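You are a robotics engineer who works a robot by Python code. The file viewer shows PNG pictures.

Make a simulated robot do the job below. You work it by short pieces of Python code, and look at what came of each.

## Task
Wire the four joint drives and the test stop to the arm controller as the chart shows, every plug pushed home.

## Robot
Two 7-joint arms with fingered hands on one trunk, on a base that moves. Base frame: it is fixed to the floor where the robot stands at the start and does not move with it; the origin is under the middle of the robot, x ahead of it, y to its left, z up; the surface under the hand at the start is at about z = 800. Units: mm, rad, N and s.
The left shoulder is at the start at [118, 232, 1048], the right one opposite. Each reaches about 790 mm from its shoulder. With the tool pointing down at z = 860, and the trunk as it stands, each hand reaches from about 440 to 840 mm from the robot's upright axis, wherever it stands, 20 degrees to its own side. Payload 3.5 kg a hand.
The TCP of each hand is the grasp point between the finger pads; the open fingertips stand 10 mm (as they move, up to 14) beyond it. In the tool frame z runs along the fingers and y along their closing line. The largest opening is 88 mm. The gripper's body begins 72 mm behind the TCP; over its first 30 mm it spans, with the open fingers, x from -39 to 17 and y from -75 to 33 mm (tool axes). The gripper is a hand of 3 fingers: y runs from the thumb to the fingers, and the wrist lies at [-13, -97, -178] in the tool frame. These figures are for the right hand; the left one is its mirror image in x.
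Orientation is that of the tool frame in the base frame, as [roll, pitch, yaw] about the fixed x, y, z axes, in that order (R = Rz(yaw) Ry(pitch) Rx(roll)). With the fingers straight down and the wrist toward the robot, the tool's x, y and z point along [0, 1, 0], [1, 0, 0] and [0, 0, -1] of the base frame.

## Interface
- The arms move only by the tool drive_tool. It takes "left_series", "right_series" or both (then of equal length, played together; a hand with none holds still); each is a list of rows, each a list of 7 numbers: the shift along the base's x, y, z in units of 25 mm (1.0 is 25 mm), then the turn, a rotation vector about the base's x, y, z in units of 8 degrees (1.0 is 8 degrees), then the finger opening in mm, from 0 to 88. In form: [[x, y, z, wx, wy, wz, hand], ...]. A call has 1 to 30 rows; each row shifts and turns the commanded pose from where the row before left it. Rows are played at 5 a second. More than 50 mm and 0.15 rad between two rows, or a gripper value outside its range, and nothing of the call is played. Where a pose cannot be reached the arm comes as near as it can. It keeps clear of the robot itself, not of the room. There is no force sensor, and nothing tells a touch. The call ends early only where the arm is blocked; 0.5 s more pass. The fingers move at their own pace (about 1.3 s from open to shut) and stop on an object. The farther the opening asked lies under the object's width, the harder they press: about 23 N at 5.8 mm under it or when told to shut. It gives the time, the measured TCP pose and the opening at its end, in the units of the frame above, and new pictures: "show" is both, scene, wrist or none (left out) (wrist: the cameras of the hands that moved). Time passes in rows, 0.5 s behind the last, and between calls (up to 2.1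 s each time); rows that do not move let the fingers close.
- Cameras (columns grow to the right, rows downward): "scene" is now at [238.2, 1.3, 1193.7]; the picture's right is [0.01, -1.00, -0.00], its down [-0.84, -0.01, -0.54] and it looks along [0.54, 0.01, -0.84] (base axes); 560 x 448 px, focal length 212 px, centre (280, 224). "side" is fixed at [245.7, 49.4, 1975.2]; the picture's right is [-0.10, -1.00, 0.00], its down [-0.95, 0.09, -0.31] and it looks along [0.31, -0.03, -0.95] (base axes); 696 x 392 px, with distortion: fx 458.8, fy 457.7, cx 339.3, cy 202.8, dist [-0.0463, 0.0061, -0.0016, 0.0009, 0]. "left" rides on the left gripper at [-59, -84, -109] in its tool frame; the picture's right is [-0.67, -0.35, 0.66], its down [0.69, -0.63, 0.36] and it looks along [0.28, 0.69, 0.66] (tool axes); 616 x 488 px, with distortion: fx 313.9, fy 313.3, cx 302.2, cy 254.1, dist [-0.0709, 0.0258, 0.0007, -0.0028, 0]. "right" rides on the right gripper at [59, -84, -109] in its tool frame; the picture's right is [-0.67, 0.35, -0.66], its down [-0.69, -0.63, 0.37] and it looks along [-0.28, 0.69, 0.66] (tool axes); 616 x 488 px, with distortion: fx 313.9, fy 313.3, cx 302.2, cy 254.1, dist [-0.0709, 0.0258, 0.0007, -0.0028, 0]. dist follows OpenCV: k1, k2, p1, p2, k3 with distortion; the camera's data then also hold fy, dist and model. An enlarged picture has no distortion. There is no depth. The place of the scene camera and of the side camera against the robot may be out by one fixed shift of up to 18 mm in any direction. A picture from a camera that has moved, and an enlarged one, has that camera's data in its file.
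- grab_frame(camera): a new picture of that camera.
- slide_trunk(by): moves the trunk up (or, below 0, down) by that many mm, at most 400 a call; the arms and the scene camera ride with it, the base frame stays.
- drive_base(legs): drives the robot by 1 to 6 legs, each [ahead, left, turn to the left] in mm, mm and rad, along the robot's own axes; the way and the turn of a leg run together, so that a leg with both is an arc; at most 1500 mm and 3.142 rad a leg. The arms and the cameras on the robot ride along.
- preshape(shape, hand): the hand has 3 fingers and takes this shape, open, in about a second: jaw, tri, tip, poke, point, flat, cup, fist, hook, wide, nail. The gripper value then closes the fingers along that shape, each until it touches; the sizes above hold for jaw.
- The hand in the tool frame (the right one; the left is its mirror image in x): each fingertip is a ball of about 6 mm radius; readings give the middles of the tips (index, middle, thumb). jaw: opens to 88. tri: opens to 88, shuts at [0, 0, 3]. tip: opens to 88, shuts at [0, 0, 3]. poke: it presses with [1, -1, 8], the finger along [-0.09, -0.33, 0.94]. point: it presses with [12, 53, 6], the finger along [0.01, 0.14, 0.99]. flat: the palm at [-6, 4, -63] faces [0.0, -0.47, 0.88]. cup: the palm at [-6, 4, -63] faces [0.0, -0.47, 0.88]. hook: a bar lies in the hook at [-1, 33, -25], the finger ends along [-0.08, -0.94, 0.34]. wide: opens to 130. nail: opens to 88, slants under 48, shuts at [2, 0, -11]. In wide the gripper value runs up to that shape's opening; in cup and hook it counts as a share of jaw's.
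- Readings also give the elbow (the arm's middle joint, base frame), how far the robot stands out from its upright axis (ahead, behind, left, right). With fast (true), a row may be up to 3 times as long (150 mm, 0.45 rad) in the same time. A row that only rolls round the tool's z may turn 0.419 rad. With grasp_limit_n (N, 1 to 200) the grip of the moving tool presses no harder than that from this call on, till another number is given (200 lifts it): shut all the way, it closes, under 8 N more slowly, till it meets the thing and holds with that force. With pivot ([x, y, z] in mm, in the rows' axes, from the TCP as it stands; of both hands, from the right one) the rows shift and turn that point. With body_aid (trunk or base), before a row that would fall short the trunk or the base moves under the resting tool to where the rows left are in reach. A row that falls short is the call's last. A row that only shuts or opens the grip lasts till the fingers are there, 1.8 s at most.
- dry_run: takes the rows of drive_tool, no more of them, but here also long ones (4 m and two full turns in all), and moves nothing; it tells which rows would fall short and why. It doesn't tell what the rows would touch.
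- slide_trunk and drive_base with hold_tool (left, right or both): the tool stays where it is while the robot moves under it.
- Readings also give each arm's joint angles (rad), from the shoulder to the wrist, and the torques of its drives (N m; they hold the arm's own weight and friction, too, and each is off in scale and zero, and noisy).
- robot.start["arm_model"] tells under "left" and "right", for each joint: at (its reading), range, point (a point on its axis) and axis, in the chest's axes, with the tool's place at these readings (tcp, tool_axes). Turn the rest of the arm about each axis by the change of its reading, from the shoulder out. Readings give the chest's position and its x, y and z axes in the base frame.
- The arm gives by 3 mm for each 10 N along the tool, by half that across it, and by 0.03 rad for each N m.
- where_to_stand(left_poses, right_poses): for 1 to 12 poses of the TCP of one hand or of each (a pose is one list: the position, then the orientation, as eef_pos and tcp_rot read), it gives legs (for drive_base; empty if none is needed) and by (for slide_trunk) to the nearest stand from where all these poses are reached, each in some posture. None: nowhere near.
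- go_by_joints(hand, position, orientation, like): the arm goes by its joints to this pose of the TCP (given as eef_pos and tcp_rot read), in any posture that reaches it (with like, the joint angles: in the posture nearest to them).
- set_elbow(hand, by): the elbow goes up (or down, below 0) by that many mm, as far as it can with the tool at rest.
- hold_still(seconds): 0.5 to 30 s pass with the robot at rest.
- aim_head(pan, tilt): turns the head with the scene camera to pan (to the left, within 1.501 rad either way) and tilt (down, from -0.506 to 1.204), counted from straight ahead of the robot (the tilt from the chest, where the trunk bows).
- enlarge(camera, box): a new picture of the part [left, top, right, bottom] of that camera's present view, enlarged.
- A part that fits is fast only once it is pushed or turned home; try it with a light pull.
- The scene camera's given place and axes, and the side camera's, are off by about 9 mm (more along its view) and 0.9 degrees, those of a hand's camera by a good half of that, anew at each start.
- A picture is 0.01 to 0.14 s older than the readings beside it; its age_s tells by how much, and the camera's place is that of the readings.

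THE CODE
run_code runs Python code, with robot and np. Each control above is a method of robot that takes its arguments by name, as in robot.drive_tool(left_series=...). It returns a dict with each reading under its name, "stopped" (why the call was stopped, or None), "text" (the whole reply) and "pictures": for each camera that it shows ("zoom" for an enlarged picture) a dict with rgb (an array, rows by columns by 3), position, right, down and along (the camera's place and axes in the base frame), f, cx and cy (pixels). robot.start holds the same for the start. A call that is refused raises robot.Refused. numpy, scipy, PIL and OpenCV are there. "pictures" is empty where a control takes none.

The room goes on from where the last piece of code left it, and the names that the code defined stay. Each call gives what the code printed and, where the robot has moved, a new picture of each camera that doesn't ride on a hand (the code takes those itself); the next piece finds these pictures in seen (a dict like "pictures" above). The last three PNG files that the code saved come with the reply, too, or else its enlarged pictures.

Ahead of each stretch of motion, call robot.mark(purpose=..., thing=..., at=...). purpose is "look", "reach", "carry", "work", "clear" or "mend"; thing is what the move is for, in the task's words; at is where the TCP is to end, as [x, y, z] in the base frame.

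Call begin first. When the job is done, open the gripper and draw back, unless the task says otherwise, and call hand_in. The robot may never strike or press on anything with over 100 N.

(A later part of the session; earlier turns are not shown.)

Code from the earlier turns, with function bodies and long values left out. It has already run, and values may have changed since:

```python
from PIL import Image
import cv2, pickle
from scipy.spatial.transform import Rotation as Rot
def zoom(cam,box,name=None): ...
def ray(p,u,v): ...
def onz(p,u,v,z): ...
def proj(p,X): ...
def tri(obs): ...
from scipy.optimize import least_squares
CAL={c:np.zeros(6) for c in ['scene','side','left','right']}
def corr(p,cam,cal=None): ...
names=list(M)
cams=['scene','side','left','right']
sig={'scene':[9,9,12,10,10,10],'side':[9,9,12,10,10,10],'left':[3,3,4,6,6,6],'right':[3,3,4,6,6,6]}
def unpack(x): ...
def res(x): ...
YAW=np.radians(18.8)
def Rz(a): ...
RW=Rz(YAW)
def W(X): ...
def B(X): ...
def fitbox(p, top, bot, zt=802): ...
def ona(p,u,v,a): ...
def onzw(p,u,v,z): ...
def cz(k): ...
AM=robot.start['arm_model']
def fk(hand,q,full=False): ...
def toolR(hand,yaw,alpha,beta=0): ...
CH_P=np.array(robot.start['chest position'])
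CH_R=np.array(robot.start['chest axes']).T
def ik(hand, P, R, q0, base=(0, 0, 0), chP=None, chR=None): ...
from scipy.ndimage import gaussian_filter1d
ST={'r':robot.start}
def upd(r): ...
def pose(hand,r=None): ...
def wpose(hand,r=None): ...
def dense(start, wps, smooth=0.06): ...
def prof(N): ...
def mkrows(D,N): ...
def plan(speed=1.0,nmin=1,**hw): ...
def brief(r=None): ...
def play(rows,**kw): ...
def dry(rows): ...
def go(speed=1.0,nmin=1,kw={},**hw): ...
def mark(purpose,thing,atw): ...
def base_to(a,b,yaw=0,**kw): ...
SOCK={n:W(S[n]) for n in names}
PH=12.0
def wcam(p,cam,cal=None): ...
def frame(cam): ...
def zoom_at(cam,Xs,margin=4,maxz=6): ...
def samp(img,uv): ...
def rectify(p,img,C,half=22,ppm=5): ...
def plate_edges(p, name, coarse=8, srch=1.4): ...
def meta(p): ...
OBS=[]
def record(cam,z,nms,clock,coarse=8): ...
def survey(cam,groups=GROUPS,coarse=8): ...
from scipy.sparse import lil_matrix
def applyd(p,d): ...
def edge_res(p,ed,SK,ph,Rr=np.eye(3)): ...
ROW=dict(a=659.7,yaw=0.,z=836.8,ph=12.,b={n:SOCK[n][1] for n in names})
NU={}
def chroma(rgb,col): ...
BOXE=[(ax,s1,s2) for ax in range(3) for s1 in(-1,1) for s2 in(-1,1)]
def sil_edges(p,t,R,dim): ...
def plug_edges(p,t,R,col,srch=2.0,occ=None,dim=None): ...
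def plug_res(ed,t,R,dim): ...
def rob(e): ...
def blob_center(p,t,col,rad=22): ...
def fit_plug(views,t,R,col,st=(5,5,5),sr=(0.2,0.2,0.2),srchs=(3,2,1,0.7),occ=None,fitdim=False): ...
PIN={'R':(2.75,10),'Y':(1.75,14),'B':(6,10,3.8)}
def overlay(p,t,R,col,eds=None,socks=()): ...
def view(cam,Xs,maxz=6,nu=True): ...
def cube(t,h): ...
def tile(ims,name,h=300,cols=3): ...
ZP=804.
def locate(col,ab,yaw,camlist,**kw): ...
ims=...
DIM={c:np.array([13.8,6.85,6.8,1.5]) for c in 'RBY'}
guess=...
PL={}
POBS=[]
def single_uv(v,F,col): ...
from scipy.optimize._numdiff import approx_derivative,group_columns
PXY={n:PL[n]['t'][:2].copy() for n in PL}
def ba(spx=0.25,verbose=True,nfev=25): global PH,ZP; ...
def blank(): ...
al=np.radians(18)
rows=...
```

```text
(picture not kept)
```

```python
def nullspace(hand,P,R,q0,steps=60,dq=0.08):
    rg=np.array(AM[hand]['range']); Pc=CH_R.T@(P-CH_P); Rc=CH_R.T@R
    def e(q):
        T,Rt=fk(hand,q); return np.r_[T-Pc,200*Rot.from_matrix(Rt@Rc.T).as_rotvec()]
    def J(q): return np.stack([(e(q+1e-5*np.eye(7)[i])-e(q))/1e-5 for i in range(7)],1)
    def polish(q):
        for _ in range(30):
            r=e(q)
            if np.linalg.norm(r)<0.05: break
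            d=np.linalg.pinv(J(q))@r; q=q-d*min(1,0.3/abs(d).max())
        return q
    q0=polish(np.array(q0,float)); out=[q0]
    for sgn in(1,-1):
        q=q0.copy(); prev=None; L=[]
        for i in range(steps):
            n=np.linalg.svd(J(q))[2][-1]
            if prev is None: n=n*sgn*np.sign(n[2])
            elif n@prev<0: n=-n
            prev=n; q=polish(q+dq*n); L.append(q)
        out=out+L if sgn==1 else L[::-1]+out
    return [(q,CH_R@fk(hand,q,True)[2][3]+CH_P) for q in out]
for nm,P,R,q0 in [('pick',[545,-340,812.],toolR('right',-np.pi/2,al),[1.56,1.5,-1.58,2.1,-2.66,1.3,-2.4]),('ins',[660,-130,834.],toolR('right',0,al),[2.26,0.78,-2.42,1.41,0.4,0.56,1.3])]:
    print(nm)
    for q,el in nullspace('right',np.array(P),R,q0,40,0.1)[::4]: print(q,el)
```

```text
pick
[ 2.58  0.42 -3.31  2.07 -3.48  0.49 -0.  ] [ 355.86 -197.07 1238.13]
[ 2.6   0.53 -3.24  2.07 -3.26  0.47 -0.31] [ 351.33 -229.14 1246.94]
[ 2.6   0.65 -3.16  2.07 -3.05  0.49 -0.62] [ 345.68 -261.72 1251.18]
[ 2.6   0.78 -3.08  2.07 -2.87  0.54 -0.93] [ 338.34 -297.36 1250.61]
[ 2.58  0.93 -2.97  2.07 -2.72  0.62 -1.24] [ 328.54 -337.7  1243.17]
[ 2.53  1.09 -2.83  2.07 -2.64  0.75 -1.54] [ 316.04 -380.98 1226.08]
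[ 2.43  1.26 -2.63  2.08 -2.62  0.9  -1.79] [ 302.3  -420.76 1199.57]
[ 2.27  1.39 -2.4   2.09 -2.63  1.03 -1.99] [ 289.85 -450.96 1169.04]
[ 2.07  1.47 -2.13  2.1  -2.66  1.15 -2.14] [ 280.02 -471.16 1140.04]
[ 1.84  1.51 -1.84  2.1  -2.69  1.25 -2.27] [ 272.41 -484.53 1113.78]
[ 1.61  1.52 -1.55  2.11 -2.72  1.34 -2.37] [ 266.11 -493.81 1088.72]
[ 1.37  1.51 -1.26  2.1  -2.76  1.42 -2.48] [ 260.4  -500.39 1062.53]
[ 1.15  1.46 -0.98  2.1  -2.82  1.52 -2.61] [ 254.83 -504.36 1032.5 ]
[ 0.95  1.37 -0.72  2.09 -2.9   1.64 -2.76] [ 249.32 -504.28  996.06]
[ 0.8   1.25 -0.49  2.08 -3.02  1.78 -2.94] [ 244.41 -497.23  953.18]
[ 0.71  1.09 -0.31  2.07 -3.18  1.93 -3.16] [ 241.02 -480.77  907.98]
[ 0.66  0.92 -0.16  2.07 -3.36  2.06 -3.39] [ 239.75 -454.68  865.41]
[ 0.64  0.74 -0.04  2.07 -3.56  2.18 -3.63] [ 240.79 -419.73  828.4 ]
[ 0.64  0.55  0.09  2.07 -3.76  2.27 -3.88] [ 244.29 -376.09  798.56]
[ 0.67  0.35  0.21  2.07 -3.96  2.31 -4.13] [ 250.68 -322.77  777.87]
[ 0.73  0.13  0.37  2.07 -4.13  2.28 -4.35] [ 260.66 -259.31  770.59]
ins
[ 1.69 -0.28 -4.86  1.31  1.78  2.37  0.15] [369.96 -87.34 962.53]
[ 1.86 -0.28 -4.56  1.31  1.66  2.21  0.11] [ 372.86  -75.76 1001.26]
[ 2.02 -0.24 -4.26  1.31  1.56  2.03  0.11] [ 376.24  -74.29 1041.98]
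[ 2.16 -0.15 -3.98  1.3   1.45  1.83  0.12] [ 379.92  -83.62 1082.8 ]
[ 2.27 -0.02 -3.72  1.3   1.34  1.61  0.16] [ 383.57 -104.16 1120.74]
[ 2.34  0.13 -3.47  1.29  1.21  1.39  0.22] [ 386.76 -134.85 1151.95]
[ 2.37  0.29 -3.23  1.29  1.05  1.17  0.3 ] [ 389.06 -172.49 1173.09]
[ 2.37  0.45 -3.02  1.29  0.86  0.99  0.43] [ 390.27 -212.17 1182.75]
[ 2.34  0.59 -2.82  1.29  0.63  0.84  0.59] [ 390.5  -248.99 1182.28]
[ 2.29  0.7  -2.63  1.29  0.38  0.74  0.77] [ 390.02 -280.26 1174.79]
[ 2.23  0.79 -2.45  1.3   0.1   0.68  0.97] [ 389.13 -306.06 1162.99]
[ 2.15  0.86 -2.28  1.3  -0.18  0.67  1.16] [ 387.97 -327.7  1148.09]
[ 2.06  0.92 -2.1   1.31 -0.47  0.69  1.34] [ 386.56 -346.31 1130.14]
[ 1.96  0.96 -1.9   1.31 -0.75  0.74  1.5 ] [ 384.89 -362.26 1108.62]
[ 1.83  0.98 -1.67  1.31 -1.02  0.82  1.61] [ 382.95 -375.02 1083.17]
[ 1.69  0.98 -1.43  1.31 -1.27  0.93  1.69] [ 380.79 -383.45 1054.06]
[ 1.56  0.95 -1.19  1.31 -1.51  1.07  1.72] [ 378.48 -386.23 1022.2 ]
[ 1.43  0.89 -0.94  1.31 -1.75  1.23  1.71] [ 376.1  -382.3   988.99]
[ 1.32  0.8  -0.71  1.3  -1.98  1.4   1.66] [ 373.76 -371.03  956.4 ]
[ 1.25  0.69 -0.49  1.3  -2.22  1.58  1.58] [ 371.56 -352.67  926.77]
[ 1.2   0.57 -0.29  1.29 -2.46  1.75  1.47] [ 369.63 -328.46  902.22]
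at 2 s; pictures: none, as the robot has not moved
```

```python
def chest():
    r=ST['r']; return W(r['chest position']),RW.T@np.array(r['chest axes']).T
def ikw(hand,P,R,q0):
    cp,cr=chest(); return ik(hand,np.array(P,float),R,np.array(q0,float),chP=cp,chR=cr)
def gobj(hand,P,R,like):
    return upd(robot.go_by_joints(hand=hand,position=[float(v) for v in B(P)],orientation=[float(v) for v in Rot.from_matrix(RW@R).as_euler('xyz')],like=[float(v) for v in like]))
PLh=np.array([590,345,990.]);RLh=toolR('left',np.pi/2,np.radians(-10))
PRh=np.array([530,-200,1000.]);RRh=toolR('right',-np.pi/2,al)
qL,e,el=ikw('left',PLh,RLh,[1.6,1.4,-1.0,1.8,-0.5,1.8,-0.9]);print(qL,e,el)
qR,e,el=ikw('right',PRh,RRh,[1.8,1.3,-1.4,2.1,0.5,-1.7,0.8]);print(qR,e,el)
mark('reach','yellow cable, left plug',PLh)
try:
    r=gobj('left',PLh,RLh,qL); brief()
except robot.Refused as ex: print('refused',ex)
blank()
```

```text
[ 1.8   1.57 -1.29  1.62 -1.82  1.22 -2.91] 0.0012333608380683124 [ 228.13  492.45 1124.11]
[ 2.16  1.24 -1.5   1.99  1.88 -1.86  1.7 ] 0.0012820318167744485 [ 299.96 -411.81 1174.61]
left [591.94 344.94 988.  ] g 88.0 q [ 1.81  1.59 -1.3   1.65 -1.82  1.22 -2.9 ] elb [ 224.78  495.81 1126.5 ]
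right [ 391.14 -140.02 1094.8 ] g 87.7 q [ 2.31  1.36 -1.1   2.25 -2.12  2.09 -2.42] elb [ 262.22 -426.56 1203.2 ]
base [-24.35  -4.18] 0.51 t 6.0 stopped None
at 6 s; pictures: scene, side, z.png
```

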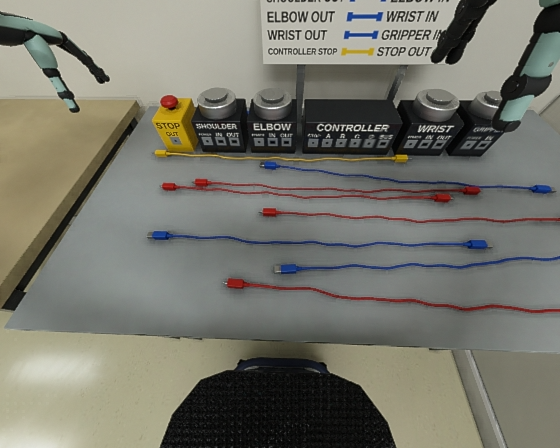

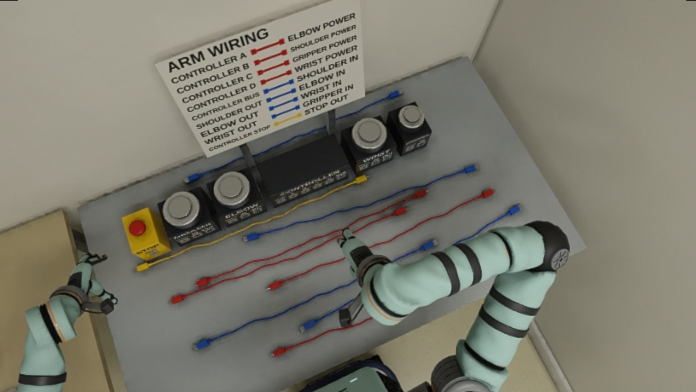

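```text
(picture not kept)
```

```python
print(chest(), al)
print(ST['r']['text'])
print(wpose('left'), RLh)
def mir(P): return np.array([P[0],-P[1],P[2]])
for nm,P,R,q0 in [('hover',PLh,RLh,qL),('pick',[545,340,812.],toolR('left',np.pi/2,al),qL),('ins',[660,130,834.],toolR('left',0,al),[2.06,0.92,-2.1,1.31,-2.6,0.69,1.8])]:
    print(nm)
    for q,el in nullspace('left',np.array(P),R,q0,32,0.1)[::4]: print(q,el)
```

```text
(array([  35.71,    1.89, 1035.7 ]), array([[ 0.96, -0.  ,  0.29],
       [ 0.  ,  1.  ,  0.  ],
       [-0.29, -0.  ,  0.96]])) 0.3141592653589793
clock: 6.0
left_eef_pos: [449.2, 517.3, 988.0]
left_tcp_rot: [-3.142, 0.176, 1.9]
left_gripper_width: 88.0
left_shape: jaw
left_fingertips: [[-5.2, 49.5, 2.5], [8.8, 50.1, 3.3], [0.4, -50.3, 0.4]]
left_joint angles: [1.815, 1.59, -1.297, 1.646, -1.819, 1.218, -2.896]
left_joint torques: [15.16, 2.28, 5.76, -1.23, -0.13, -0.18, 0.1]
left_elbow: [53.0, 541.8, 1126.5]
right_eef_pos: [415.4, -6.5, 1094.8]
right_tcp_rot: [-3.139, -0.001, 1.905]
right_gripper_width: 87.7
right_shape: jaw
right_fingertips: [[5.4, 48.9, 2.0], [-9.7, 50.3, 3.9], [-0.3, -50.6, 1.4]]
right_joint angles: [2.307, 1.36, -1.096, 2.246, -2.122, 2.091, -2.421]
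right_joint torques: [7.5, -0.86, 3.94, -3.64, -0.34, -0.32, 0.02]
right_elbow: [385.7, -319.3, 1203.2]
trunk travel left (down, up): [-125.0, 330.0]
robot x, y, heading: [-21.7, -11.8, 0.337]
stands out: [682.0, 254.0, 562.0, 497.0]
chest position: [33.2, 13.3, 1035.7]
chest axes: [[0.9049, 0.3128, -0.2886], [-0.3269, 0.9451, -0.0006], [0.2726, 0.0949, 0.9574]]
head pan, tilt: [0.009, 0.716]
(array([591.94, 344.94, 988.  ]), array([[-0.  ,  1.  ,  0.  ],
       [ 0.98,  0.  , -0.18],
       [-0.18,  0.  , -0.98]])) [[ 0.    1.   -0.  ]
 [ 0.98 -0.   -0.17]
 [-0.17  0.   -0.98]]
hover
[ 2.98  1.14 -3.12  1.71 -0.38  0.45 -3.39] [ 235.36  385.27 1289.85]
[ 2.97  1.23 -3.03  1.71 -0.69  0.49 -3.17] [ 229.87  406.74 1276.61]
[ 2.94  1.34 -2.9   1.71 -0.99  0.58 -2.99] [ 225.06  430.25 1257.54]
[ 2.86  1.46 -2.71  1.72 -1.25  0.71 -2.88] [ 221.97  453.84 1231.89]
[ 2.71  1.57 -2.46  1.73 -1.45  0.84 -2.83] [ 221.54  472.4  1204.74]
[ 2.5   1.63 -2.17  1.74 -1.59  0.95 -2.83] [ 222.94  484.38 1181.69]
[ 2.27  1.66 -1.88  1.74 -1.68  1.04 -2.83] [ 225.16  492.13 1162.71]
[ 2.02  1.67 -1.58  1.75 -1.75  1.12 -2.84] [ 227.91  497.62 1145.68]
[ 1.78  1.66 -1.28  1.74 -1.82  1.2  -2.86] [ 231.37  501.82 1128.47]
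[ 1.55  1.63 -0.98  1.74 -1.9   1.3  -2.89] [ 236.13  505.   1108.86]
[ 1.34  1.57 -0.7   1.73 -2.01  1.42 -2.93] [ 243.33  506.6  1084.2 ]
[ 1.18  1.47 -0.44  1.72 -2.17  1.58 -3.  ] [ 254.42  504.49 1052.86]
[ 1.09  1.33 -0.23  1.71 -2.36  1.77 -3.12] [ 269.49  495.85 1017.97]
[ 1.06  1.19 -0.07  1.71 -2.59  1.97 -3.26] [286.58 480.29 985.53]
[ 1.05  1.05  0.06  1.71 -2.82  2.17 -3.43] [303.68 459.8  959.  ]
[ 1.07  0.93  0.16  1.71 -3.07  2.36 -3.63] [319.51 436.87 939.14]
[ 1.1   0.82  0.25  1.71 -3.32  2.54 -3.83] [333.39 413.69 925.4 ]
pick
[ 2.6   0.65 -3.16  2.07 -3.05  0.49 -0.62] [ 345.76  261.6  1251.15]
[ 2.6   0.78 -3.08  2.07 -2.87  0.54 -0.93] [ 338.47  297.25 1250.61]
[ 2.58  0.93 -2.97  2.07 -2.72  0.62 -1.24] [ 328.72  337.62 1243.21]
[ 2.53  1.09 -2.83  2.07 -2.64  0.75 -1.53] [ 316.27  380.95 1226.16]
[ 2.43  1.26 -2.63  2.08 -2.62  0.89 -1.79] [ 302.57  420.8  1199.68]
[ 2.27  1.38 -2.4   2.09 -2.63  1.03 -1.99] [ 290.13  451.07 1169.13]
[ 2.07  1.47 -2.13  2.1  -2.66  1.15 -2.14] [ 280.31  471.35 1140.08]
[ 1.84  1.51 -1.84  2.1  -2.69  1.25 -2.26] [ 272.68  484.77 1113.75]
[ 1.61  1.52 -1.55  2.11 -2.72  1.34 -2.37] [ 266.37  494.09 1088.62]
[ 1.37  1.51 -1.26  2.1  -2.76  1.43 -2.48] [ 260.65  500.69 1062.34]
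[ 1.15  1.46 -0.98  2.1  -2.82  1.53 -2.61] [ 255.07  504.65 1032.22]
[ 0.95  1.37 -0.72  2.09 -2.9   1.65 -2.76] [249.56 504.54 995.72]
[ 0.8   1.25 -0.49  2.08 -3.03  1.78 -2.94] [244.64 497.43 952.82]
[ 0.71  1.09 -0.31  2.07 -3.18  1.93 -3.16] [241.25 480.93 907.66]
[ 0.66  0.92 -0.16  2.07 -3.37  2.07 -3.39] [239.96 454.81 865.14]
[ 0.64  0.74 -0.04  2.07 -3.56  2.18 -3.63] [240.97 419.83 828.19]
[ 0.65  0.55  0.08  2.07 -3.76  2.27 -3.88] [244.43 376.16 798.4 ]
ins
[ 2.38  0.34 -3.17  1.29  1.    1.12  0.34] [ 389.45  183.98 1177.02]
[ 2.37  0.49 -2.96  1.29  0.8   0.94  0.47] [ 390.39  223.3  1183.54]
[ 2.33  0.62 -2.76  1.29  0.56  0.8   0.64] [ 390.42  258.67 1180.72]
[ 2.28  0.73 -2.58  1.3   0.3   0.72  0.83] [ 389.83  288.29 1171.77]
[ 2.21  0.81 -2.4   1.3   0.02  0.67  1.02] [ 388.88  312.76 1159.02]
[ 2.13  0.88 -2.23  1.3  -0.26  0.67  1.21] [ 387.67  333.45 1143.28]
[ 2.04  0.93 -2.04  1.31 -0.55  0.7   1.39] [ 386.2   351.29 1124.37]
[ 1.92  0.97 -1.84  1.31 -0.83  0.76  1.54] [ 384.47  366.43 1101.73]
[ 1.79  0.99 -1.61  1.31 -1.09  0.85  1.64] [ 382.47  378.1  1075.17]
[ 1.66  0.98 -1.36  1.31 -1.34  0.97  1.7 ] [ 380.26  385.04 1045.14]
[ 1.52  0.94 -1.12  1.31 -1.58  1.11  1.72] [ 377.92  386.   1012.71]
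[ 1.4   0.86 -0.87  1.3  -1.81  1.28  1.7 ] [375.54 380.   979.45]
[ 1.3   0.77 -0.65  1.3  -2.05  1.45  1.64] [373.21 366.62 947.46]
[ 1.23  0.65 -0.44  1.29 -2.29  1.63  1.55] [371.06 346.43 919.11]
[ 1.19  0.53 -0.24  1.29 -2.54  1.8   1.43] [369.19 320.88 896.31]
[ 1.17  0.4  -0.06  1.29 -2.79  1.97  1.29] [367.67 291.88 880.11]
[ 1.17  0.28  0.11  1.29 -3.04  2.12  1.12] [366.52 261.22 870.72]
at 6 s; pictures: none, as the robot has not moved
```

```python
for nm,P,R,q0 in [('hover',PLh,RLh,[1.8,1.57,-1.29,1.62,1.8,-1.2,0.8]),('pick',[545,340,812.],toolR('left',np.pi/2,al),[1.84,1.51,-1.84,2.1,1.2,-1.25,1.5]),('mid',[580,250,900.],toolR('left',np.pi/4,al),[2.0,1.2,-1.84,1.8,1.6,-0.9,0.5]),('ins',[660,130,834.],toolR('left',0,al),[2.06,0.92,-2.1,1.31,2.9,-0.69,-1.5]),('ins tO',[660,283,834.],toolR('left',0,al),[2.06,0.92,-2.1,1.31,2.9,-0.69,-1.5])]:
    print(nm)
    for q,el in nullspace('left',np.array(P),R,q0,30,0.1)[::5]: print(q,el)
```

```text
hover
[ 2.98  1.17 -3.1   1.71  2.9  -0.46  0.05] [ 233.65  391.59 1286.32]
[ 2.96  1.29 -2.96  1.71  2.55 -0.54  0.35] [ 226.98  419.94 1266.56]
[ 2.88  1.45 -2.74  1.72  2.27 -0.69  0.61] [ 222.23  450.86 1235.6 ]
[ 2.68  1.58 -2.41  1.73  2.11 -0.86  0.76] [ 221.67  474.77 1200.62]
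[ 2.4   1.65 -2.04  1.74  2.04 -0.99  0.85] [ 223.84  488.18 1172.95]
[ 2.1   1.67 -1.67  1.75  2.01 -1.1   0.9 ] [ 227.03  496.17 1150.63]
[ 1.79  1.66 -1.29  1.74  1.99 -1.2   0.94] [ 231.23  501.71 1129.03]
[ 1.49  1.62 -0.91  1.73  1.96 -1.32  0.99] [ 237.59  505.6  1103.4 ]
[ 1.24  1.52 -0.54  1.72  1.92 -1.51  1.05] [ 249.07  506.07 1067.16]
[ 1.09  1.33 -0.22  1.71  1.88 -1.78  1.13] [ 270.01  495.45 1016.84]
[ 1.05  1.09  0.03  1.71  1.84 -2.12  1.22] [299.2  465.59 965.4 ]
[ 1.09  0.85  0.23  1.71  1.84 -2.49  1.32] [329.9  419.79 928.5 ]
[ 1.15  0.66  0.38  1.72  1.94 -2.88  1.49] [353.24 375.11 912.25]
pick
[ 2.6   0.55 -3.22  2.07  0.16 -0.47  3.02] [ 350.42  234.85 1247.98]
[ 2.6   0.71 -3.13  2.07  0.43 -0.5   2.64] [ 342.78  276.84 1251.6 ]
[ 2.59  0.88 -3.    2.07  0.69 -0.59  2.29] [ 331.66  326.11 1246.11]
[ 2.53  1.1  -2.82  2.07  0.9  -0.76  1.99] [ 315.52  383.28 1224.94]
[ 2.37  1.31 -2.54  2.08  1.03 -0.95  1.77] [ 297.16  434.57 1187.23]
[ 2.12  1.45 -2.2   2.09  1.1  -1.12  1.65] [ 282.59  466.9  1147.34]
[ 1.83  1.51 -1.83  2.1   1.15 -1.25  1.57] [ 272.4   485.21 1112.77]
[ 1.53  1.52 -1.46  2.11  1.18 -1.37  1.51] [ 264.43  496.54 1080.23]
[ 1.23  1.48 -1.09  2.1   1.21 -1.49  1.45] [ 257.1   503.56 1043.94]
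[ 0.95  1.37 -0.72  2.09  1.23 -1.64  1.38] [249.58 504.57 996.05]
[ 0.75  1.17 -0.4   2.08  1.22 -1.86  1.27] [242.66 490.31 929.87]
[ 0.65  0.87 -0.13  2.07  1.16 -2.1   1.12] [239.98 447.37 855.89]
[ 0.65  0.55  0.08  2.07  1.02 -2.27  0.91] [244.32 377.15 798.92]
mid
[ 2.77  1.01 -2.91  1.96  0.53 -0.    1.44] [ 287.5   350.97 1275.8 ]
[ 2.77  1.01 -2.91  1.96  0.89 -0.01  1.09] [ 287.42  351.55 1275.54]
[ 2.77  1.02 -2.9   1.96  1.24 -0.01  0.74] [ 287.2   353.04 1274.86]
[ 2.74  1.1  -2.82  1.96  1.53 -0.12  0.44] [ 284.2   374.19 1263.74]
[ 2.58  1.31 -2.52  1.97  1.55 -0.4   0.41] [ 277.52  425.82 1221.86]
[ 2.33  1.44 -2.17  1.98  1.56 -0.62  0.41] [ 274.57  456.4  1180.69]
[ 2.05  1.5  -1.8   1.99  1.57 -0.79  0.41] [ 273.91  473.71 1145.09]
[ 1.75  1.5  -1.43  1.99  1.59 -0.94  0.41] [ 274.61  484.24 1111.32]
[ 1.46  1.46 -1.06  1.98  1.6  -1.11  0.41] [ 276.71  490.09 1073.8 ]
[ 1.2   1.35 -0.7   1.97  1.6  -1.31  0.42] [ 281.18  489.09 1025.94]
[ 1.02  1.15 -0.38  1.96  1.6  -1.59  0.43] [289.51 473.01 964.95]
[ 0.94  0.89 -0.13  1.96  1.59 -1.92  0.44] [301.57 433.38 902.05]
[ 0.93  0.61  0.08  1.96  1.58 -2.27  0.44] [315.22 371.32 853.68]
ins
[ 2.35  0.14 -3.45  1.29  5.12 -1.37 -2.14] [ 386.87  137.94 1154.16]
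[ 2.38  0.32 -3.2   1.29  4.79 -1.14 -2.2 ] [ 389.23  178.52 1175.26]
[ 2.37  0.49 -2.96  1.29  4.44 -0.94 -2.18] [ 390.39  222.56 1183.51]
[ 2.32  0.64 -2.73  1.29  4.08 -0.79 -2.07] [ 390.36  263.53 1179.68]
[ 2.25  0.76 -2.51  1.3   3.7  -0.7  -1.88] [ 389.52  297.71 1167.5 ]
[ 2.16  0.85 -2.3   1.3   3.33 -0.67 -1.66] [ 388.18  325.6  1149.9 ]
[ 2.05  0.92 -2.07  1.31  2.99 -0.69 -1.42] [ 386.42  348.96 1127.23]
[ 1.91  0.97 -1.81  1.31  2.67 -0.77 -1.19] [ 384.21  368.26 1098.32]
[ 1.73  0.98 -1.5   1.31  2.41 -0.9  -0.99] [ 381.51  381.82 1062.33]
[ 1.55  0.95 -1.17  1.31  2.2  -1.08 -0.84] [ 378.44  386.38 1020.  ]
[ 1.38  0.85 -0.83  1.3   2.02 -1.31 -0.72] [375.11 378.2  973.68]
[ 1.25  0.69 -0.5   1.3   1.86 -1.57 -0.63] [371.75 353.95 928.14]
[ 1.18  0.49 -0.19  1.29  1.71 -1.85 -0.58] [368.71 312.94 891.01]
ins tO
[ 2.19  0.4  -3.62  1.15  5.14 -1.64 -2.15] [ 409.05  227.18 1133.34]
[ 2.24  0.55 -3.37  1.15  4.8  -1.43 -2.2 ] [ 400.91  261.06 1154.34]
[ 2.26  0.71 -3.12  1.15  4.45 -1.24 -2.19] [ 390.48  299.21 1164.18]
[ 2.23  0.86 -2.86  1.15  4.09 -1.1  -2.1 ] [ 379.16  336.73 1162.21]
[ 2.17  0.99 -2.59  1.15  3.73 -1.01 -1.96] [ 368.29  369.81 1150.38]
[ 2.06  1.1  -2.3   1.16  3.4  -0.99 -1.78] [ 358.58  396.97 1131.27]
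[ 1.91  1.17 -1.99  1.17  3.1  -1.01 -1.59] [ 350.33  418.02 1106.74]
[ 1.73  1.2  -1.66  1.17  2.83 -1.08 -1.42] [ 343.71  432.85 1077.85]
[ 1.54  1.19 -1.31  1.17  2.61 -1.19 -1.25] [ 338.92  440.99 1045.02]
[ 1.36  1.13 -0.95  1.16  2.41 -1.35 -1.11] [ 336.36  441.11 1008.26]
[ 1.22  1.01 -0.6   1.16  2.22 -1.55 -0.98] [336.88 430.53 968.64]
[ 1.14  0.85 -0.27  1.15  2.05 -1.8  -0.86] [341.44 406.49 930.43]
[ 1.11  0.66  0.05  1.15  1.89 -2.08 -0.76] [350.37 369.05 900.73]
at 6 s; pictures: none, as the robot has not moved
```

```python
survey('left',coarse=8)
PLh=np.array([580,350,990.])
qL,e,el=ikw('left',PLh,RLh,[1.4,1.6,-0.8,1.73,1.95,-1.35,1.0]);print(qL,e,el)
qR,e,el=ikw('right',PRh,RRh,[1.6,1.3,-0.9,2.0,1.8,-2.0,1.6]);print(qR,e,el)
assert qL[5]<0 and qR[5]<0 and abs(qL[6])<2.2 and abs(qR[6])<2.2
mark('mend','left wrist posture for the yellow cable',PLh)
r=gobj('left',PLh,RLh,qL); brief()
mark('reach','yellow cable, right plug',PRh)
r=gobj('right',PRh,RRh,qR); brief()
for c in ['scene','left','right']: survey(c)
Image.fromarray(frame('left')['rgb']).save('a.png');Image.fromarray(frame('right')['rgb']).save('b.png')
```

```text
left ['tO'] 8; left ['sP', 'sI', 'sO'] 24; 
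[ 1.44  1.55 -0.81  1.66  1.95 -1.4   0.98] 0.00011996010353745232 [ 228.69  502.63 1086.12]
[ 1.84  1.18 -1.06  1.99  1.95 -2.22  1.81] 0.0005159880280197663 [ 325.85 -416.51 1111.25]
left [579.77 350.14 988.8 ] g 88.0 q [ 1.41  1.54 -0.78  1.67  1.94 -1.4   0.98] elb [ 223.16  505.03 1087.5 ]
right [ 391.84 -140.47 1094.6 ] g 87.7 q [ 2.29  1.36 -1.1   2.26 -2.13  2.07 -2.41] elb [ 260.65 -430.89 1206.2 ]
base [-24.35  -4.18] 0.51 t 10.9 stopped None
left [579.64 350.08 988.9 ] g 88.0 q [ 1.42  1.55 -0.78  1.67  1.95 -1.41  0.99] elb [ 225.24  504.63 1089.  ]
right [ 530.48 -199.6   999.9 ] g 87.8 q [ 1.88  1.21 -1.12  2.01  1.94 -2.16  1.8 ] elb [ 317.85 -421.1  1122.9 ]
base [-24.35  -4.18] 0.51 t 16.1 stopped None
scene ['tO'] 8; scene ['sP', 'sI', 'sO'] 24; scene ['eP', 'eI', 'eO'] 24; scene ['cS', 'cA', 'cB'] 24; scene ['cC', 'cD', 'cU'] 24; scene ['wP', 'wI', 'wO'] 24; scene ['gP', 'gI'] 16; 
left ['tO'] 8; left ['sP', 'sI', 'sO'] 24; 
right ['cS', 'cA', 'cB'] 24; right ['cC', 'cD', 'cU'] 24; right ['wP', 'wI', 'wO'] 24; right ['gP', 'gI'] 0;
at 16 s; pictures: scene, side, a.png, b.png
```

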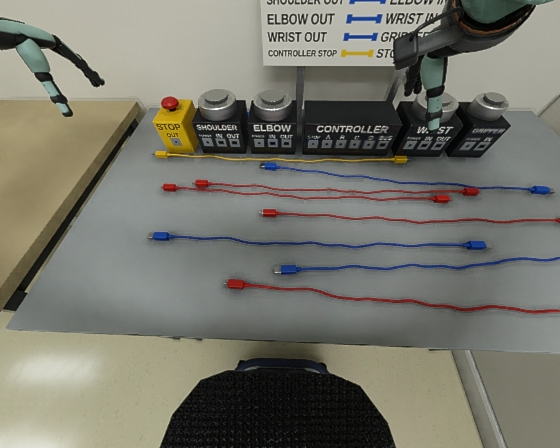

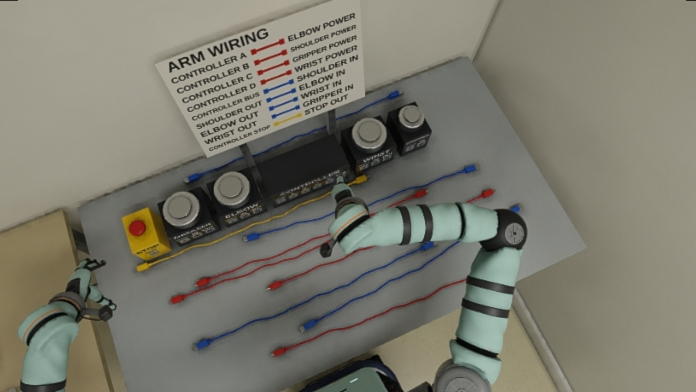

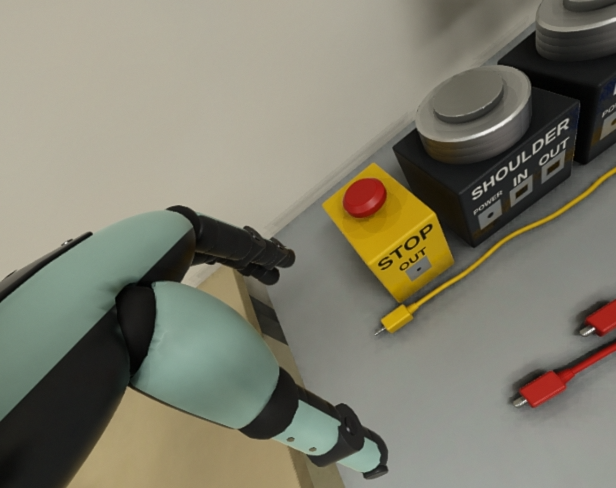

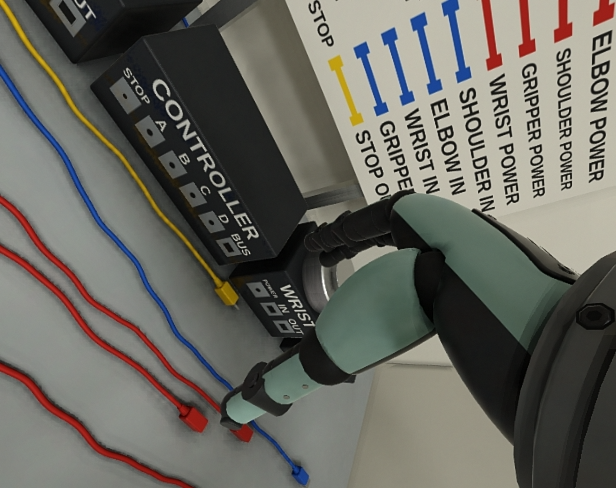

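```python
def add_plugs(nms,camlist):
    for n in nms:
        t=np.r_[PXY[n],ZP]
        for c in camlist:
            v=view(c,cube(t,[24,24,10]))
            if v is None: continue
            cc=blob_center(v,t,n[0],rad=12)
            if cc is None: continue
            F=dict(t=onz(v,*cc,ZP),R=PL[n]['R']); G=fit_plug([v],F['t'],F['R'],n[0],sr=(0.01,0.01,0.02),srchs=(2.5,1.5,0.8))
            if G['n'][0]>=5 and G['rms']<0.6: POBS.append(dict(cam=c,clock=ST['r']['clock'],meta=meta(v['raw']),name=n,uv=proj(v,G['t'])[0])); print(n,c,end='; ')
add_plugs(['Y_l','Y_r','R1_l','R2_l','R2_r','B1_r','B2_l','B2_r','R3_l','R4_l','B1_l'],['scene','left','right'])
s=ba()
def tips(hand,r=None):
    r=r or ST['r']; P,R=wpose(hand,r); return np.array(r[hand+'_fingertips'])@R.T+P
def draw_tips(v,T,rad=6):
    im=np.ascontiguousarray(v['rgb']).copy()
    for X in T:
        uv=proj(v,X)[0]-.5; rr=rad*v['f']/((X-v['position'])@v['along']); cv2.circle(im,(int(uv[0]*16),int(uv[1]*16)),int(rr*16),(255,0,255),1,cv2.LINE_AA,4)
    return im
ims=[]
for cam,h,idx in [('scene','left',[0,1]),('scene','left',[2]),('scene','right',[2]),('left','left',[0,1]),('left','left',[2]),('side','left',[0,1,2]),('right','right',[0,1]),('right','right',[2]),('side','right',[0,1])]:
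    T=tips(h); v=view(cam,np.concatenate([cube(T[i],14) for i in idx]),nu=False); ims.append(draw_tips(v,T))
tile(ims,'a.png')
```

```text
Y_l scene; Y_l left; Y_r scene; Y_r right; R1_l scene; R2_l scene; R2_l left; R2_r scene; R2_r right; B1_r scene; B1_r right; B2_l scene; B2_r scene; R3_l scene; R4_l scene; B1_l scene; rms 0.163 0.9 row [657.    -5.64 831.06  12.07] cS -60.36 ZP 803.32 sd [2.4  2.7  2.33 0.04 1.8 ] 2.38
scene [  1.23  11.88  10.16 -14.75 -18.34 -11.77] sd [1.52 1.65 2.2  1.58 2.01 2.65]
side [ 5.67  1.12 15.17  2.89  1.97 -4.48] sd [2.   2.65 3.4  2.76 2.69 3.42]
left [-1.53 -1.66 10.54  0.45 10.93  7.91] sd [1.98 1.6  2.3  2.01 1.74 2.17]
right [  0.19  -5.73  -6.66 -16.08  -7.61 -16.49] sd [1.69 1.63 2.1  2.35 1.64 2.13]
nuis rms [0.83 0.95 0.43 1.34 1.65 1.11]
at 16 s; pictures: a.png
```

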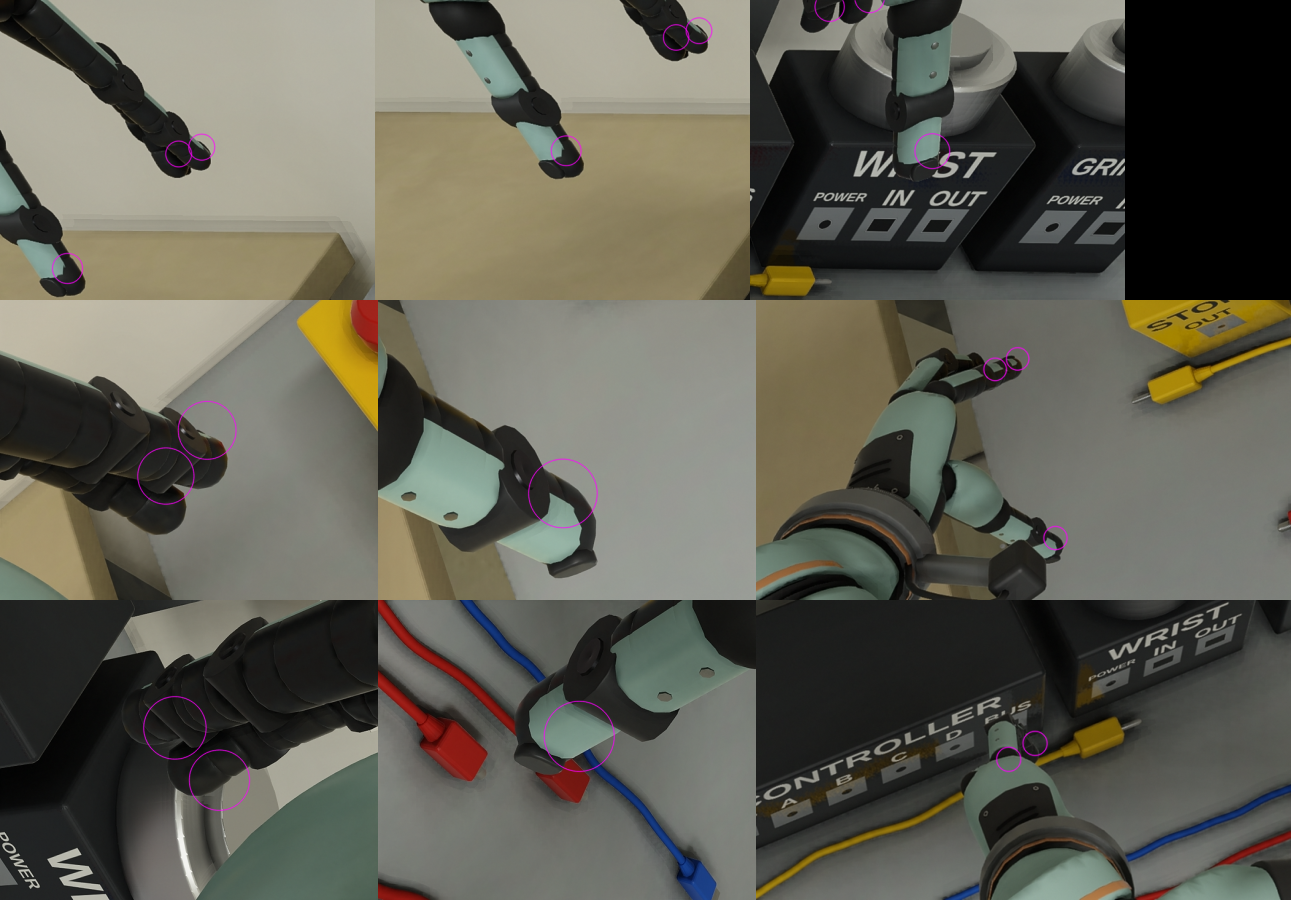

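```python
TV={}
ims=[]
for key,cam,h,idx in [('a','left','left',[0,1]),('b','left','left',[2]),('c','right','right',[0,1]),('d','right','right',[2]),('e','scene','left',[0,1,2]),('f','scene','right',[0,1,2])]:
    T=tips(h); v=view(cam,np.concatenate([cube(T[i],12) for i in idx]),nu=False); TV[key]=v
    im=(255*(v['rgb']/255.)**0.55).astype(np.uint8); ims.append(im); print(key,proj(v,T),6*v['f']/((T-v['position'])@v['along']))
Image.fromarray(np.concatenate(ims[:2],1)).save('a.png');Image.fromarray(np.concatenate(ims[2:4],1)).save('b.png');Image.fromarray(np.concatenate(ims[4:],1)).save('c.png')
```

```text
a [[ 343.48  208.36]
 [ 268.13  291.57]
 [ 754.07 1149.17]] [52.82 51.37 88.37]
b [[  -3.52 -412.73]
 [ -59.49 -350.91]
 [ 301.48  286.13]] [39.24 38.16 65.64]
c [[ 277.18  204.22]
 [ 358.06  299.16]
 [-135.1  1166.22]] [56.85 54.89 88.55]
d [[ 630.58 -489.31]
 [ 690.77 -418.66]
 [ 323.78  226.56]] [42.31 40.85 65.89]
e [[396.66 130.35]
 [362.16 140.57]
 [196.2  311.59]] [19.45 19.28 22.5 ]
f [[186.75 119.26]
 [246.47 105.91]
 [340.1  334.85]] [21.93 22.07 26.04]
at 16 s; pictures: a.png, b.png, c.png
```

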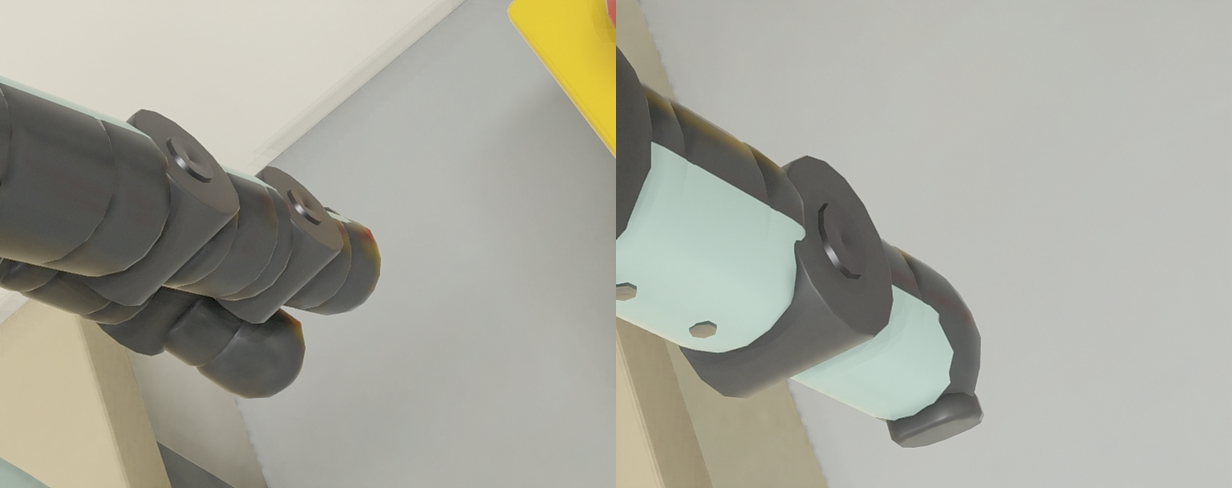

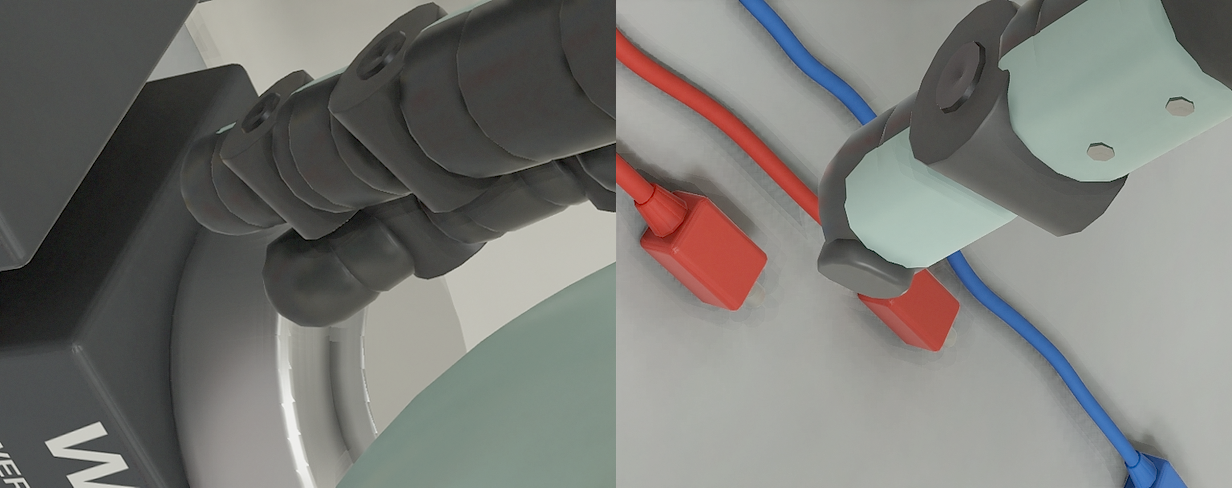

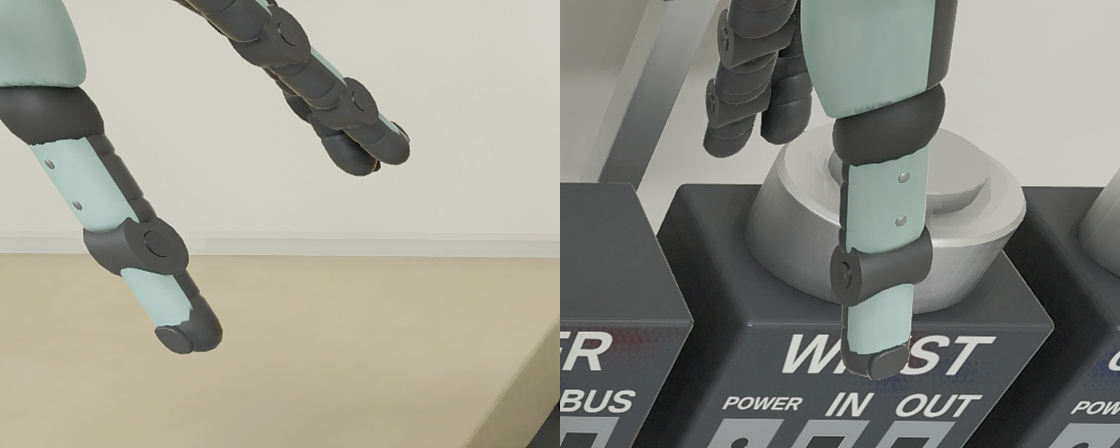

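```python
def relcam(p,hand,r):
    P,R=pose(hand,r); Rc=np.stack([p['right'],p['down'],p['along']],1); return R.T@(p['position']-P),R.T@Rc
np.set_printoptions(precision=4)
for h in('left','right'):
    for p,r in((robot.start['pictures'][h],robot.start),(frame(h),ST['r'])):
        t,R=relcam(p,h,r); print(h,t,R.T.ravel())
g=robot.grab_frame(camera='left'); print(g.keys(), g['text'], g['pictures']['left']['position'],frame('left')['position'])
np.set_printoptions(precision=2)
blank()
```

```text
left [ -57.7499  -83.4926 -111.0778] [-0.6694 -0.3491  0.6558  0.6863 -0.6285  0.366   0.2844  0.6952  0.6602]
left [ -57.8533  -82.9351 -110.3014] [-0.6687 -0.3495  0.6564  0.6864 -0.6296  0.364   0.286   0.6939  0.6608]
right [  58.6478  -84.9777 -108.0648] [-0.6694  0.3513 -0.6547 -0.6872 -0.6277  0.3657 -0.2825  0.6947  0.6615]
right [  58.0656  -84.112  -107.0517] [-0.6703  0.3477 -0.6555 -0.6849 -0.6298  0.3662 -0.2855  0.6945  0.6603]
dict_keys(['stopped', 'text', 'taken', 'pictures']) taken [ 369.6  455.7 1107.6] [ 369.6  455.7 1107.6]
at 16 s; pictures: z.png
```

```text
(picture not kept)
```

```python
MX=np.array([-1,1,1.])
Rn=np.array([[-0.6694,0.3494,-0.6556],[-0.6862,-0.6289,0.3655],[-0.2846,0.6946,0.6607]])
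MOUNT={'right':dict(position=np.array([58.6,-84,-109.]),right=Rn[0],down=Rn[1],along=Rn[2]),'left':dict(position=np.array([-58.6,-84,-109.]),right=-Rn[0]*MX,down=Rn[1]*MX,along=Rn[2]*MX)}
HP={'a':('left',{'i':(331,264),'m':(255,348)}),'b':('left',{'t':(300,345),'s1':(87,330),'s2':(10,292),'h':(226,240)}),
'c':('right',{'i':(233,182),'m':(316,273)}),'d':('right',{'t':(268,198),'s1':(484,152),'s2':(564,106),'h':(345,76)}),
'e':('left',{'i':(391,146),'m':(354,156),'t':(198,329),'s1':(77,205),'s2':(50,164),'h':(156,243)}),
'f':('right',{'i':(166,136),'m':(223,122),'t':(312,353),'s1':(341,221),'s2':(343,178),'h':(286,274)})}
HOBS=[dict(cam=TV[k]['cam'],hand=h,clock=ST['r']['clock'],meta=meta(TV[k]['raw']),pts=pts,tool=wpose(h),tips=np.array(ST['r'][h+'_fingertips'])) for k,(h,pts) in HP.items()]
XH=np.r_[np.zeros(9),[0,-52,-28],[0,-48,-40],[7,-47,-16],np.zeros(6)]
def hand_res(cal,xh,nuf):
    r=[]
    for o in HOBS:
        m=MX if o['hand']=='left' else np.ones(3)
        F={'i':o['tips'][0]+xh[0:3]*m,'m':o['tips'][1]+xh[3:6]*m,'t':o['tips'][2]+xh[6:9]*m,'s1':xh[9:12]*m,'s2':xh[12:15]*m,'h':xh[15:18]*m}
        X=np.array([F[k] for k in o['pts']]); uv=np.array(list(o['pts'].values()))
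        if o['cam']==o['hand']:
            p=dict(o['meta']); p.update(MOUNT[o['hand']]); p=corr(p,o['cam'],cal)
        else:
            p=nuf(o); X=X@o['tool'][1].T+o['tool'][0]+(xh[18:21] if o['hand']=='left' else xh[21:24])
        ppm=p['f']/((X-p['position'])@p['along'])
        sg=np.array([0.8 if k=='t' else 0.45 for k in o['pts']])
        r.append(((proj(p,X)-uv)/(ppm*sg)[:,None]).ravel())
    r.append(xh[:9]/1.2); r.append(xh[18:]/1.0)
    return np.concatenate(r)
def ba(spx=0.25,verbose=True,nfev=25):
    global PH,ZP,XH
    kf=lambda o:(o['cam'],o['clock'] if o['cam']!='side' else 0)
    keys=sorted({kf(o) for o in OBS+POBS}); ki={k:i for i,k in enumerate(keys)}
    pns=sorted({o['name'] for o in POBS}); pi={n:i for i,n in enumerate(pns)}
    npl=24+4+18+1; nh=npl+2*len(pns); nb=nh+24
    x0=np.r_[np.concatenate([CAL[c] for c in cams]),ROW['a'],ROW['yaw'],ROW['z'],ROW['ph'],[ROW['b'][n] for n in names],ZP,np.concatenate([PXY[n] for n in pns]),XH,np.concatenate([NU.get(k,np.zeros(6)) for k in keys])]
    def f(x):
        cal={c:x[6*i:6*i+6] for i,c in enumerate(cams)}; a,yw,z,ph=x[24:28]; yw=yw*1e-3
        SK={n:np.array([a-yw*x[28+i],x[28+i],z]) for i,n in enumerate(names)}; Rr=Rz(yw); r=[]; cache={}
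        def cam_(o):
            k=kf(o)
            if k not in cache: cache[k]=applyd(wcam(o['meta'],o['cam'],cal),x[nb+6*ki[k]:nb+6*ki[k]+6])
            p=dict(cache[k]); p.update(f=o['meta']['f'],cx=o['meta']['cx'],cy=o['meta']['cy']); return p
        for o in OBS:
            e=edge_res(cam_(o),o['edges'],SK,ph,Rr)/spx; r.append(np.sign(e)*np.sqrt(2*(np.sqrt(1+e*e)-1)))
        for o in POBS:
            j=npl+2*pi[o['name']]; p=cam_(o); X=np.r_[x[j:j+2],x[46]]; ppm=p['f']/np.linalg.norm(X-p['position'])
            e=(proj(p,X)[0]-o['uv'])/np.hypot(0.4,0.1*ppm); r.append(np.sign(e)*np.sqrt(2*(np.sqrt(1+e*e)-1)))
        r.append(np.concatenate([cal[c]/sig[c] for c in cams])); r.append((x[nb:].reshape(-1,6)/[1,1,1,2,2,2]).ravel())
        r.append(hand_res(cal,x[nh:nb],cam_))
        return np.concatenate(r)
    n=len(f(x0)); Sp=lil_matrix((n,len(x0)),dtype=int); i=0
    for o in OBS:
        m=len(o['edges']); k=ki[kf(o)]; c=cams.index(o['cam'])
        Sp[i:i+m,6*c:6*c+6]=1; Sp[i:i+m,24:28]=1; Sp[i:i+m,nb+6*k:nb+6*k+6]=1
        for jj,e in enumerate(o['edges']): Sp[i+jj,28+names.index(e[0])]=1
        i+=m
    ne=i
    for o in POBS:
        k=ki[kf(o)]; c=cams.index(o['cam']); j=npl+2*pi[o['name']]
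        Sp[i:i+2,6*c:6*c+6]=1; Sp[i:i+2,46]=1; Sp[i:i+2,j:j+2]=1; Sp[i:i+2,nb+6*k:nb+6*k+6]=1; i+=2
    for j in range(24): Sp[i+j,j]=1
    for j in range(len(x0)-nb): Sp[i+24+j,nb+j]=1
    ih=i+24+len(x0)-nb; Sp[ih:,:24]=1; Sp[ih:,nh:nb]=1
    for o in HOBS:
        if o['cam']!=o['hand']: k=ki[kf(o)]; Sp[ih:,nb+6*k:nb+6*k+6]=1
    Sp=Sp.tocsr(); gr=group_columns(Sp)
    s=least_squares(f,x0,jac=lambda x:approx_derivative(f,x,method='2-point',abs_step=1e-4,sparsity=(Sp,gr)).toarray(),x_scale='jac',max_nfev=nfev,ftol=1e-6)
    x=s.x; sd=np.sqrt(np.diag(np.linalg.inv(s.jac.T@s.jac)))
    for j,c in enumerate(cams): CAL[c]=x[6*j:6*j+6].copy()
    ROW.update(a=x[24],yaw=x[25],z=x[26],ph=x[27],b={n:x[28+j] for j,n in enumerate(names)}); PH=x[27]; ZP=x[46]; XH=x[nh:nb].copy()
    for j,n in enumerate(names): SOCK[n]=np.array([x[24]-x[25]*1e-3*x[28+j],x[28+j],x[26]])
    for n in pns: PXY[n]=x[npl+2*pi[n]:npl+2*pi[n]+2].copy()
    for k in keys: NU[k]=x[nb+6*ki[k]:nb+6*ki[k]+6].copy()
    if verbose:
        print('rms',round(np.std(s.fun[:ne])*spx,3),round(np.std(s.fun[ne:i]),2),round(np.std(s.fun[ih:]),2),'row',x[24:28],'cS',round(x[28],2),'ZP',round(ZP,2),'sd',sd[24:29],sd[46].round(2))
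        for j,c in enumerate(cams): print(c,CAL[c],'sd',sd[6*j:6*j+6])
        print('nuis rms',np.sqrt((x[nb:].reshape(-1,6)**2).mean(0)),'XH',XH)
    return s
for c in('left','right'): sig[c]=[4,4,6,9,9,9]
s=ba(); print(PXY['Y_l'],SOCK['tO']); blank()
```

```text
rms 0.163 0.89 0.47 row [657.84 -13.24 834.13  12.07] cS -65.61 ZP 806.36 sd [1.18 1.4  1.18 0.03 0.49] 1.22
scene [  3.13   9.74   7.74 -14.68 -14.64  -5.54] sd [0.88 1.   1.18 1.32 1.38 1.62]
side [ 7.78 -1.13 12.08  2.9   4.07  2.34] sd [1.58 2.13 2.3  2.38 2.18 2.34]
left [-2.09 -7.37  9.38  5.23 14.44 13.35] sd [0.66 0.59 1.   1.32 1.23 1.35]
right [  3.71  -3.55  -7.39 -22.46  -6.21 -12.34] sd [0.67 0.63 1.06 1.54 1.26 1.39]
nuis rms [0.85 1.28 0.39 0.9  1.67 1.03] XH [ -0.01   0.29   0.51   0.25  -0.25  -0.04   0.84  -0.42   0.72   1.73 -48.62 -29.95   2.42 -45.78 -38.06   8.95 -46.03 -18.     0.33  -0.17   0.15
  -1.28  -0.71  -1.62]
[647.25 325.6 ] [661.54 279.77 834.13]
at 16 s; pictures: z.png
```

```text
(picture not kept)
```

```python
def reframe():
    global YAW,RW
    d=ROW['yaw']*1e-3; Rd=Rz(-d); YAW+=d; RW=Rz(YAW)
    for n in names: SOCK[n]=Rd@SOCK[n]; ROW['b'][n]=SOCK[n][1]
    ROW['a']=np.mean([SOCK[n][0] for n in names]); ROW['yaw']=0.
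    for n in PXY: PXY[n]=Rd[:2,:2]@PXY[n]
    for o in HOBS: o['tool']=(Rd@o['tool'][0],Rd@o['tool'][1])
reframe(); print(np.degrees(YAW),SOCK,PXY)
Yl=PXY['Y_l']
tgt=np.array([Yl[0]-3,Yl[1]+14,865.])
mark('reach','yellow cable, left plug',tgt)
rows=plan(left=[(tgt,toolR('left',np.pi/2,np.radians(-10)),28)]); print(len(rows['left']),dry(rows))
r=play(rows); brief(); print(r['left_fingertips'])
T=tips('left'); v=view('scene',cube(T.mean(0)+[0,0,40],60)); Image.fromarray((255*(v['rgb']/255.)**0.6).astype(np.uint8)).save('a.png')
Image.fromarray(frame('left')['rgb']).save('b.png')
```

```text
18.04167580717913 {'cS': array([657.78, -56.91, 834.13]), 'cA': array([657.78, -90.89, 834.13]), 'cB': array([ 657.78, -125.06,  834.13]), 'cC': array([ 657.78, -159.11,  834.13]), 'cD': array([ 657.78, -193.17,  834.13]), 'cU': array([ 657.78, -227.2 ,  834.13]), 'wP': array([ 657.78, -293.28,  834.13]), 'wI': array([ 657.78, -327.49,  834.13]), 'wO': array([ 657.78, -361.59,  834.13]), 'gP': array([ 657.78, -430.78,  834.13]), 'gI': array([ 657.78, -464.88,  834.13]), 'tO': array([657.78, 288.5 , 834.13]), 'sP': array([657.78, 207.52, 834.13]), 'sI': array([657.78, 173.4 , 834.13]), 'sO': array([657.78, 139.36, 834.13]), 'eP': array([657.78,  77.39, 834.13]), 'eI': array([657.78,  43.25, 834.13]), 'eO': array([657.78,   9.19, 834.13])} {'Y_l': array([642.88, 334.14]), 'Y_r': array([ 638.07, -277.85]), 'B1_l': array([605.42,  47.22]), 'B1_r': array([ 545.96, -563.22]), 'R1_l': array([545.07, 205.51]), 'R1_r': array([ 536.83, -407.6 ]), 'R2_l': array([530.41, 277.73]), 'R2_r': array([ 513.7 , -335.28]), 'R3_l': array([465.11,  40.64]), 'R3_r': array([ 464.37, -573.66]), 'B2_l': array([402.04, 253.77]), 'B2_r': array([ 402.01, -360.8 ]), 'B3_l': array([341.23,  -1.99]), 'B3_r': array([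 393.82, -613.9 ]), 'R4_l': array([311.61,  90.1 ]), 'R4_r': array([ 281.91, -520.31]), 'B4_l': array([826.23, 136.37]), 'B4_r': array([ 838.88, -475.48])}
5 every row is in reach
left fingertips at the last pose, as now bent (base frame): [[549.0, 540.0, 865.0], [546.0, 553.0, 861.0], [454.0, 514.0, 865.0]]
left [637.86 348.06 866.9 ] g 30.9 q [ 1.28  1.3  -0.83  1.47  1.68 -1.17  0.84] elb [ 266.32  480.86 1020.9 ]
right [ 532.95 -192.63 1000.  ] g 87.8 q [ 1.88  1.21 -1.12  2.01  1.94 -2.16  1.81] elb [ 323.4  -416.86 1122.9 ]
base [-24.29  -4.5 ] 1.27 t 17.7 stopped None
[[-5.4, 18.9, 2.7], [9.0, 21.2, 2.9], [1.1, -21.6, 1.6]]
at 18 s; pictures: scene, side, a.png, b.png
```

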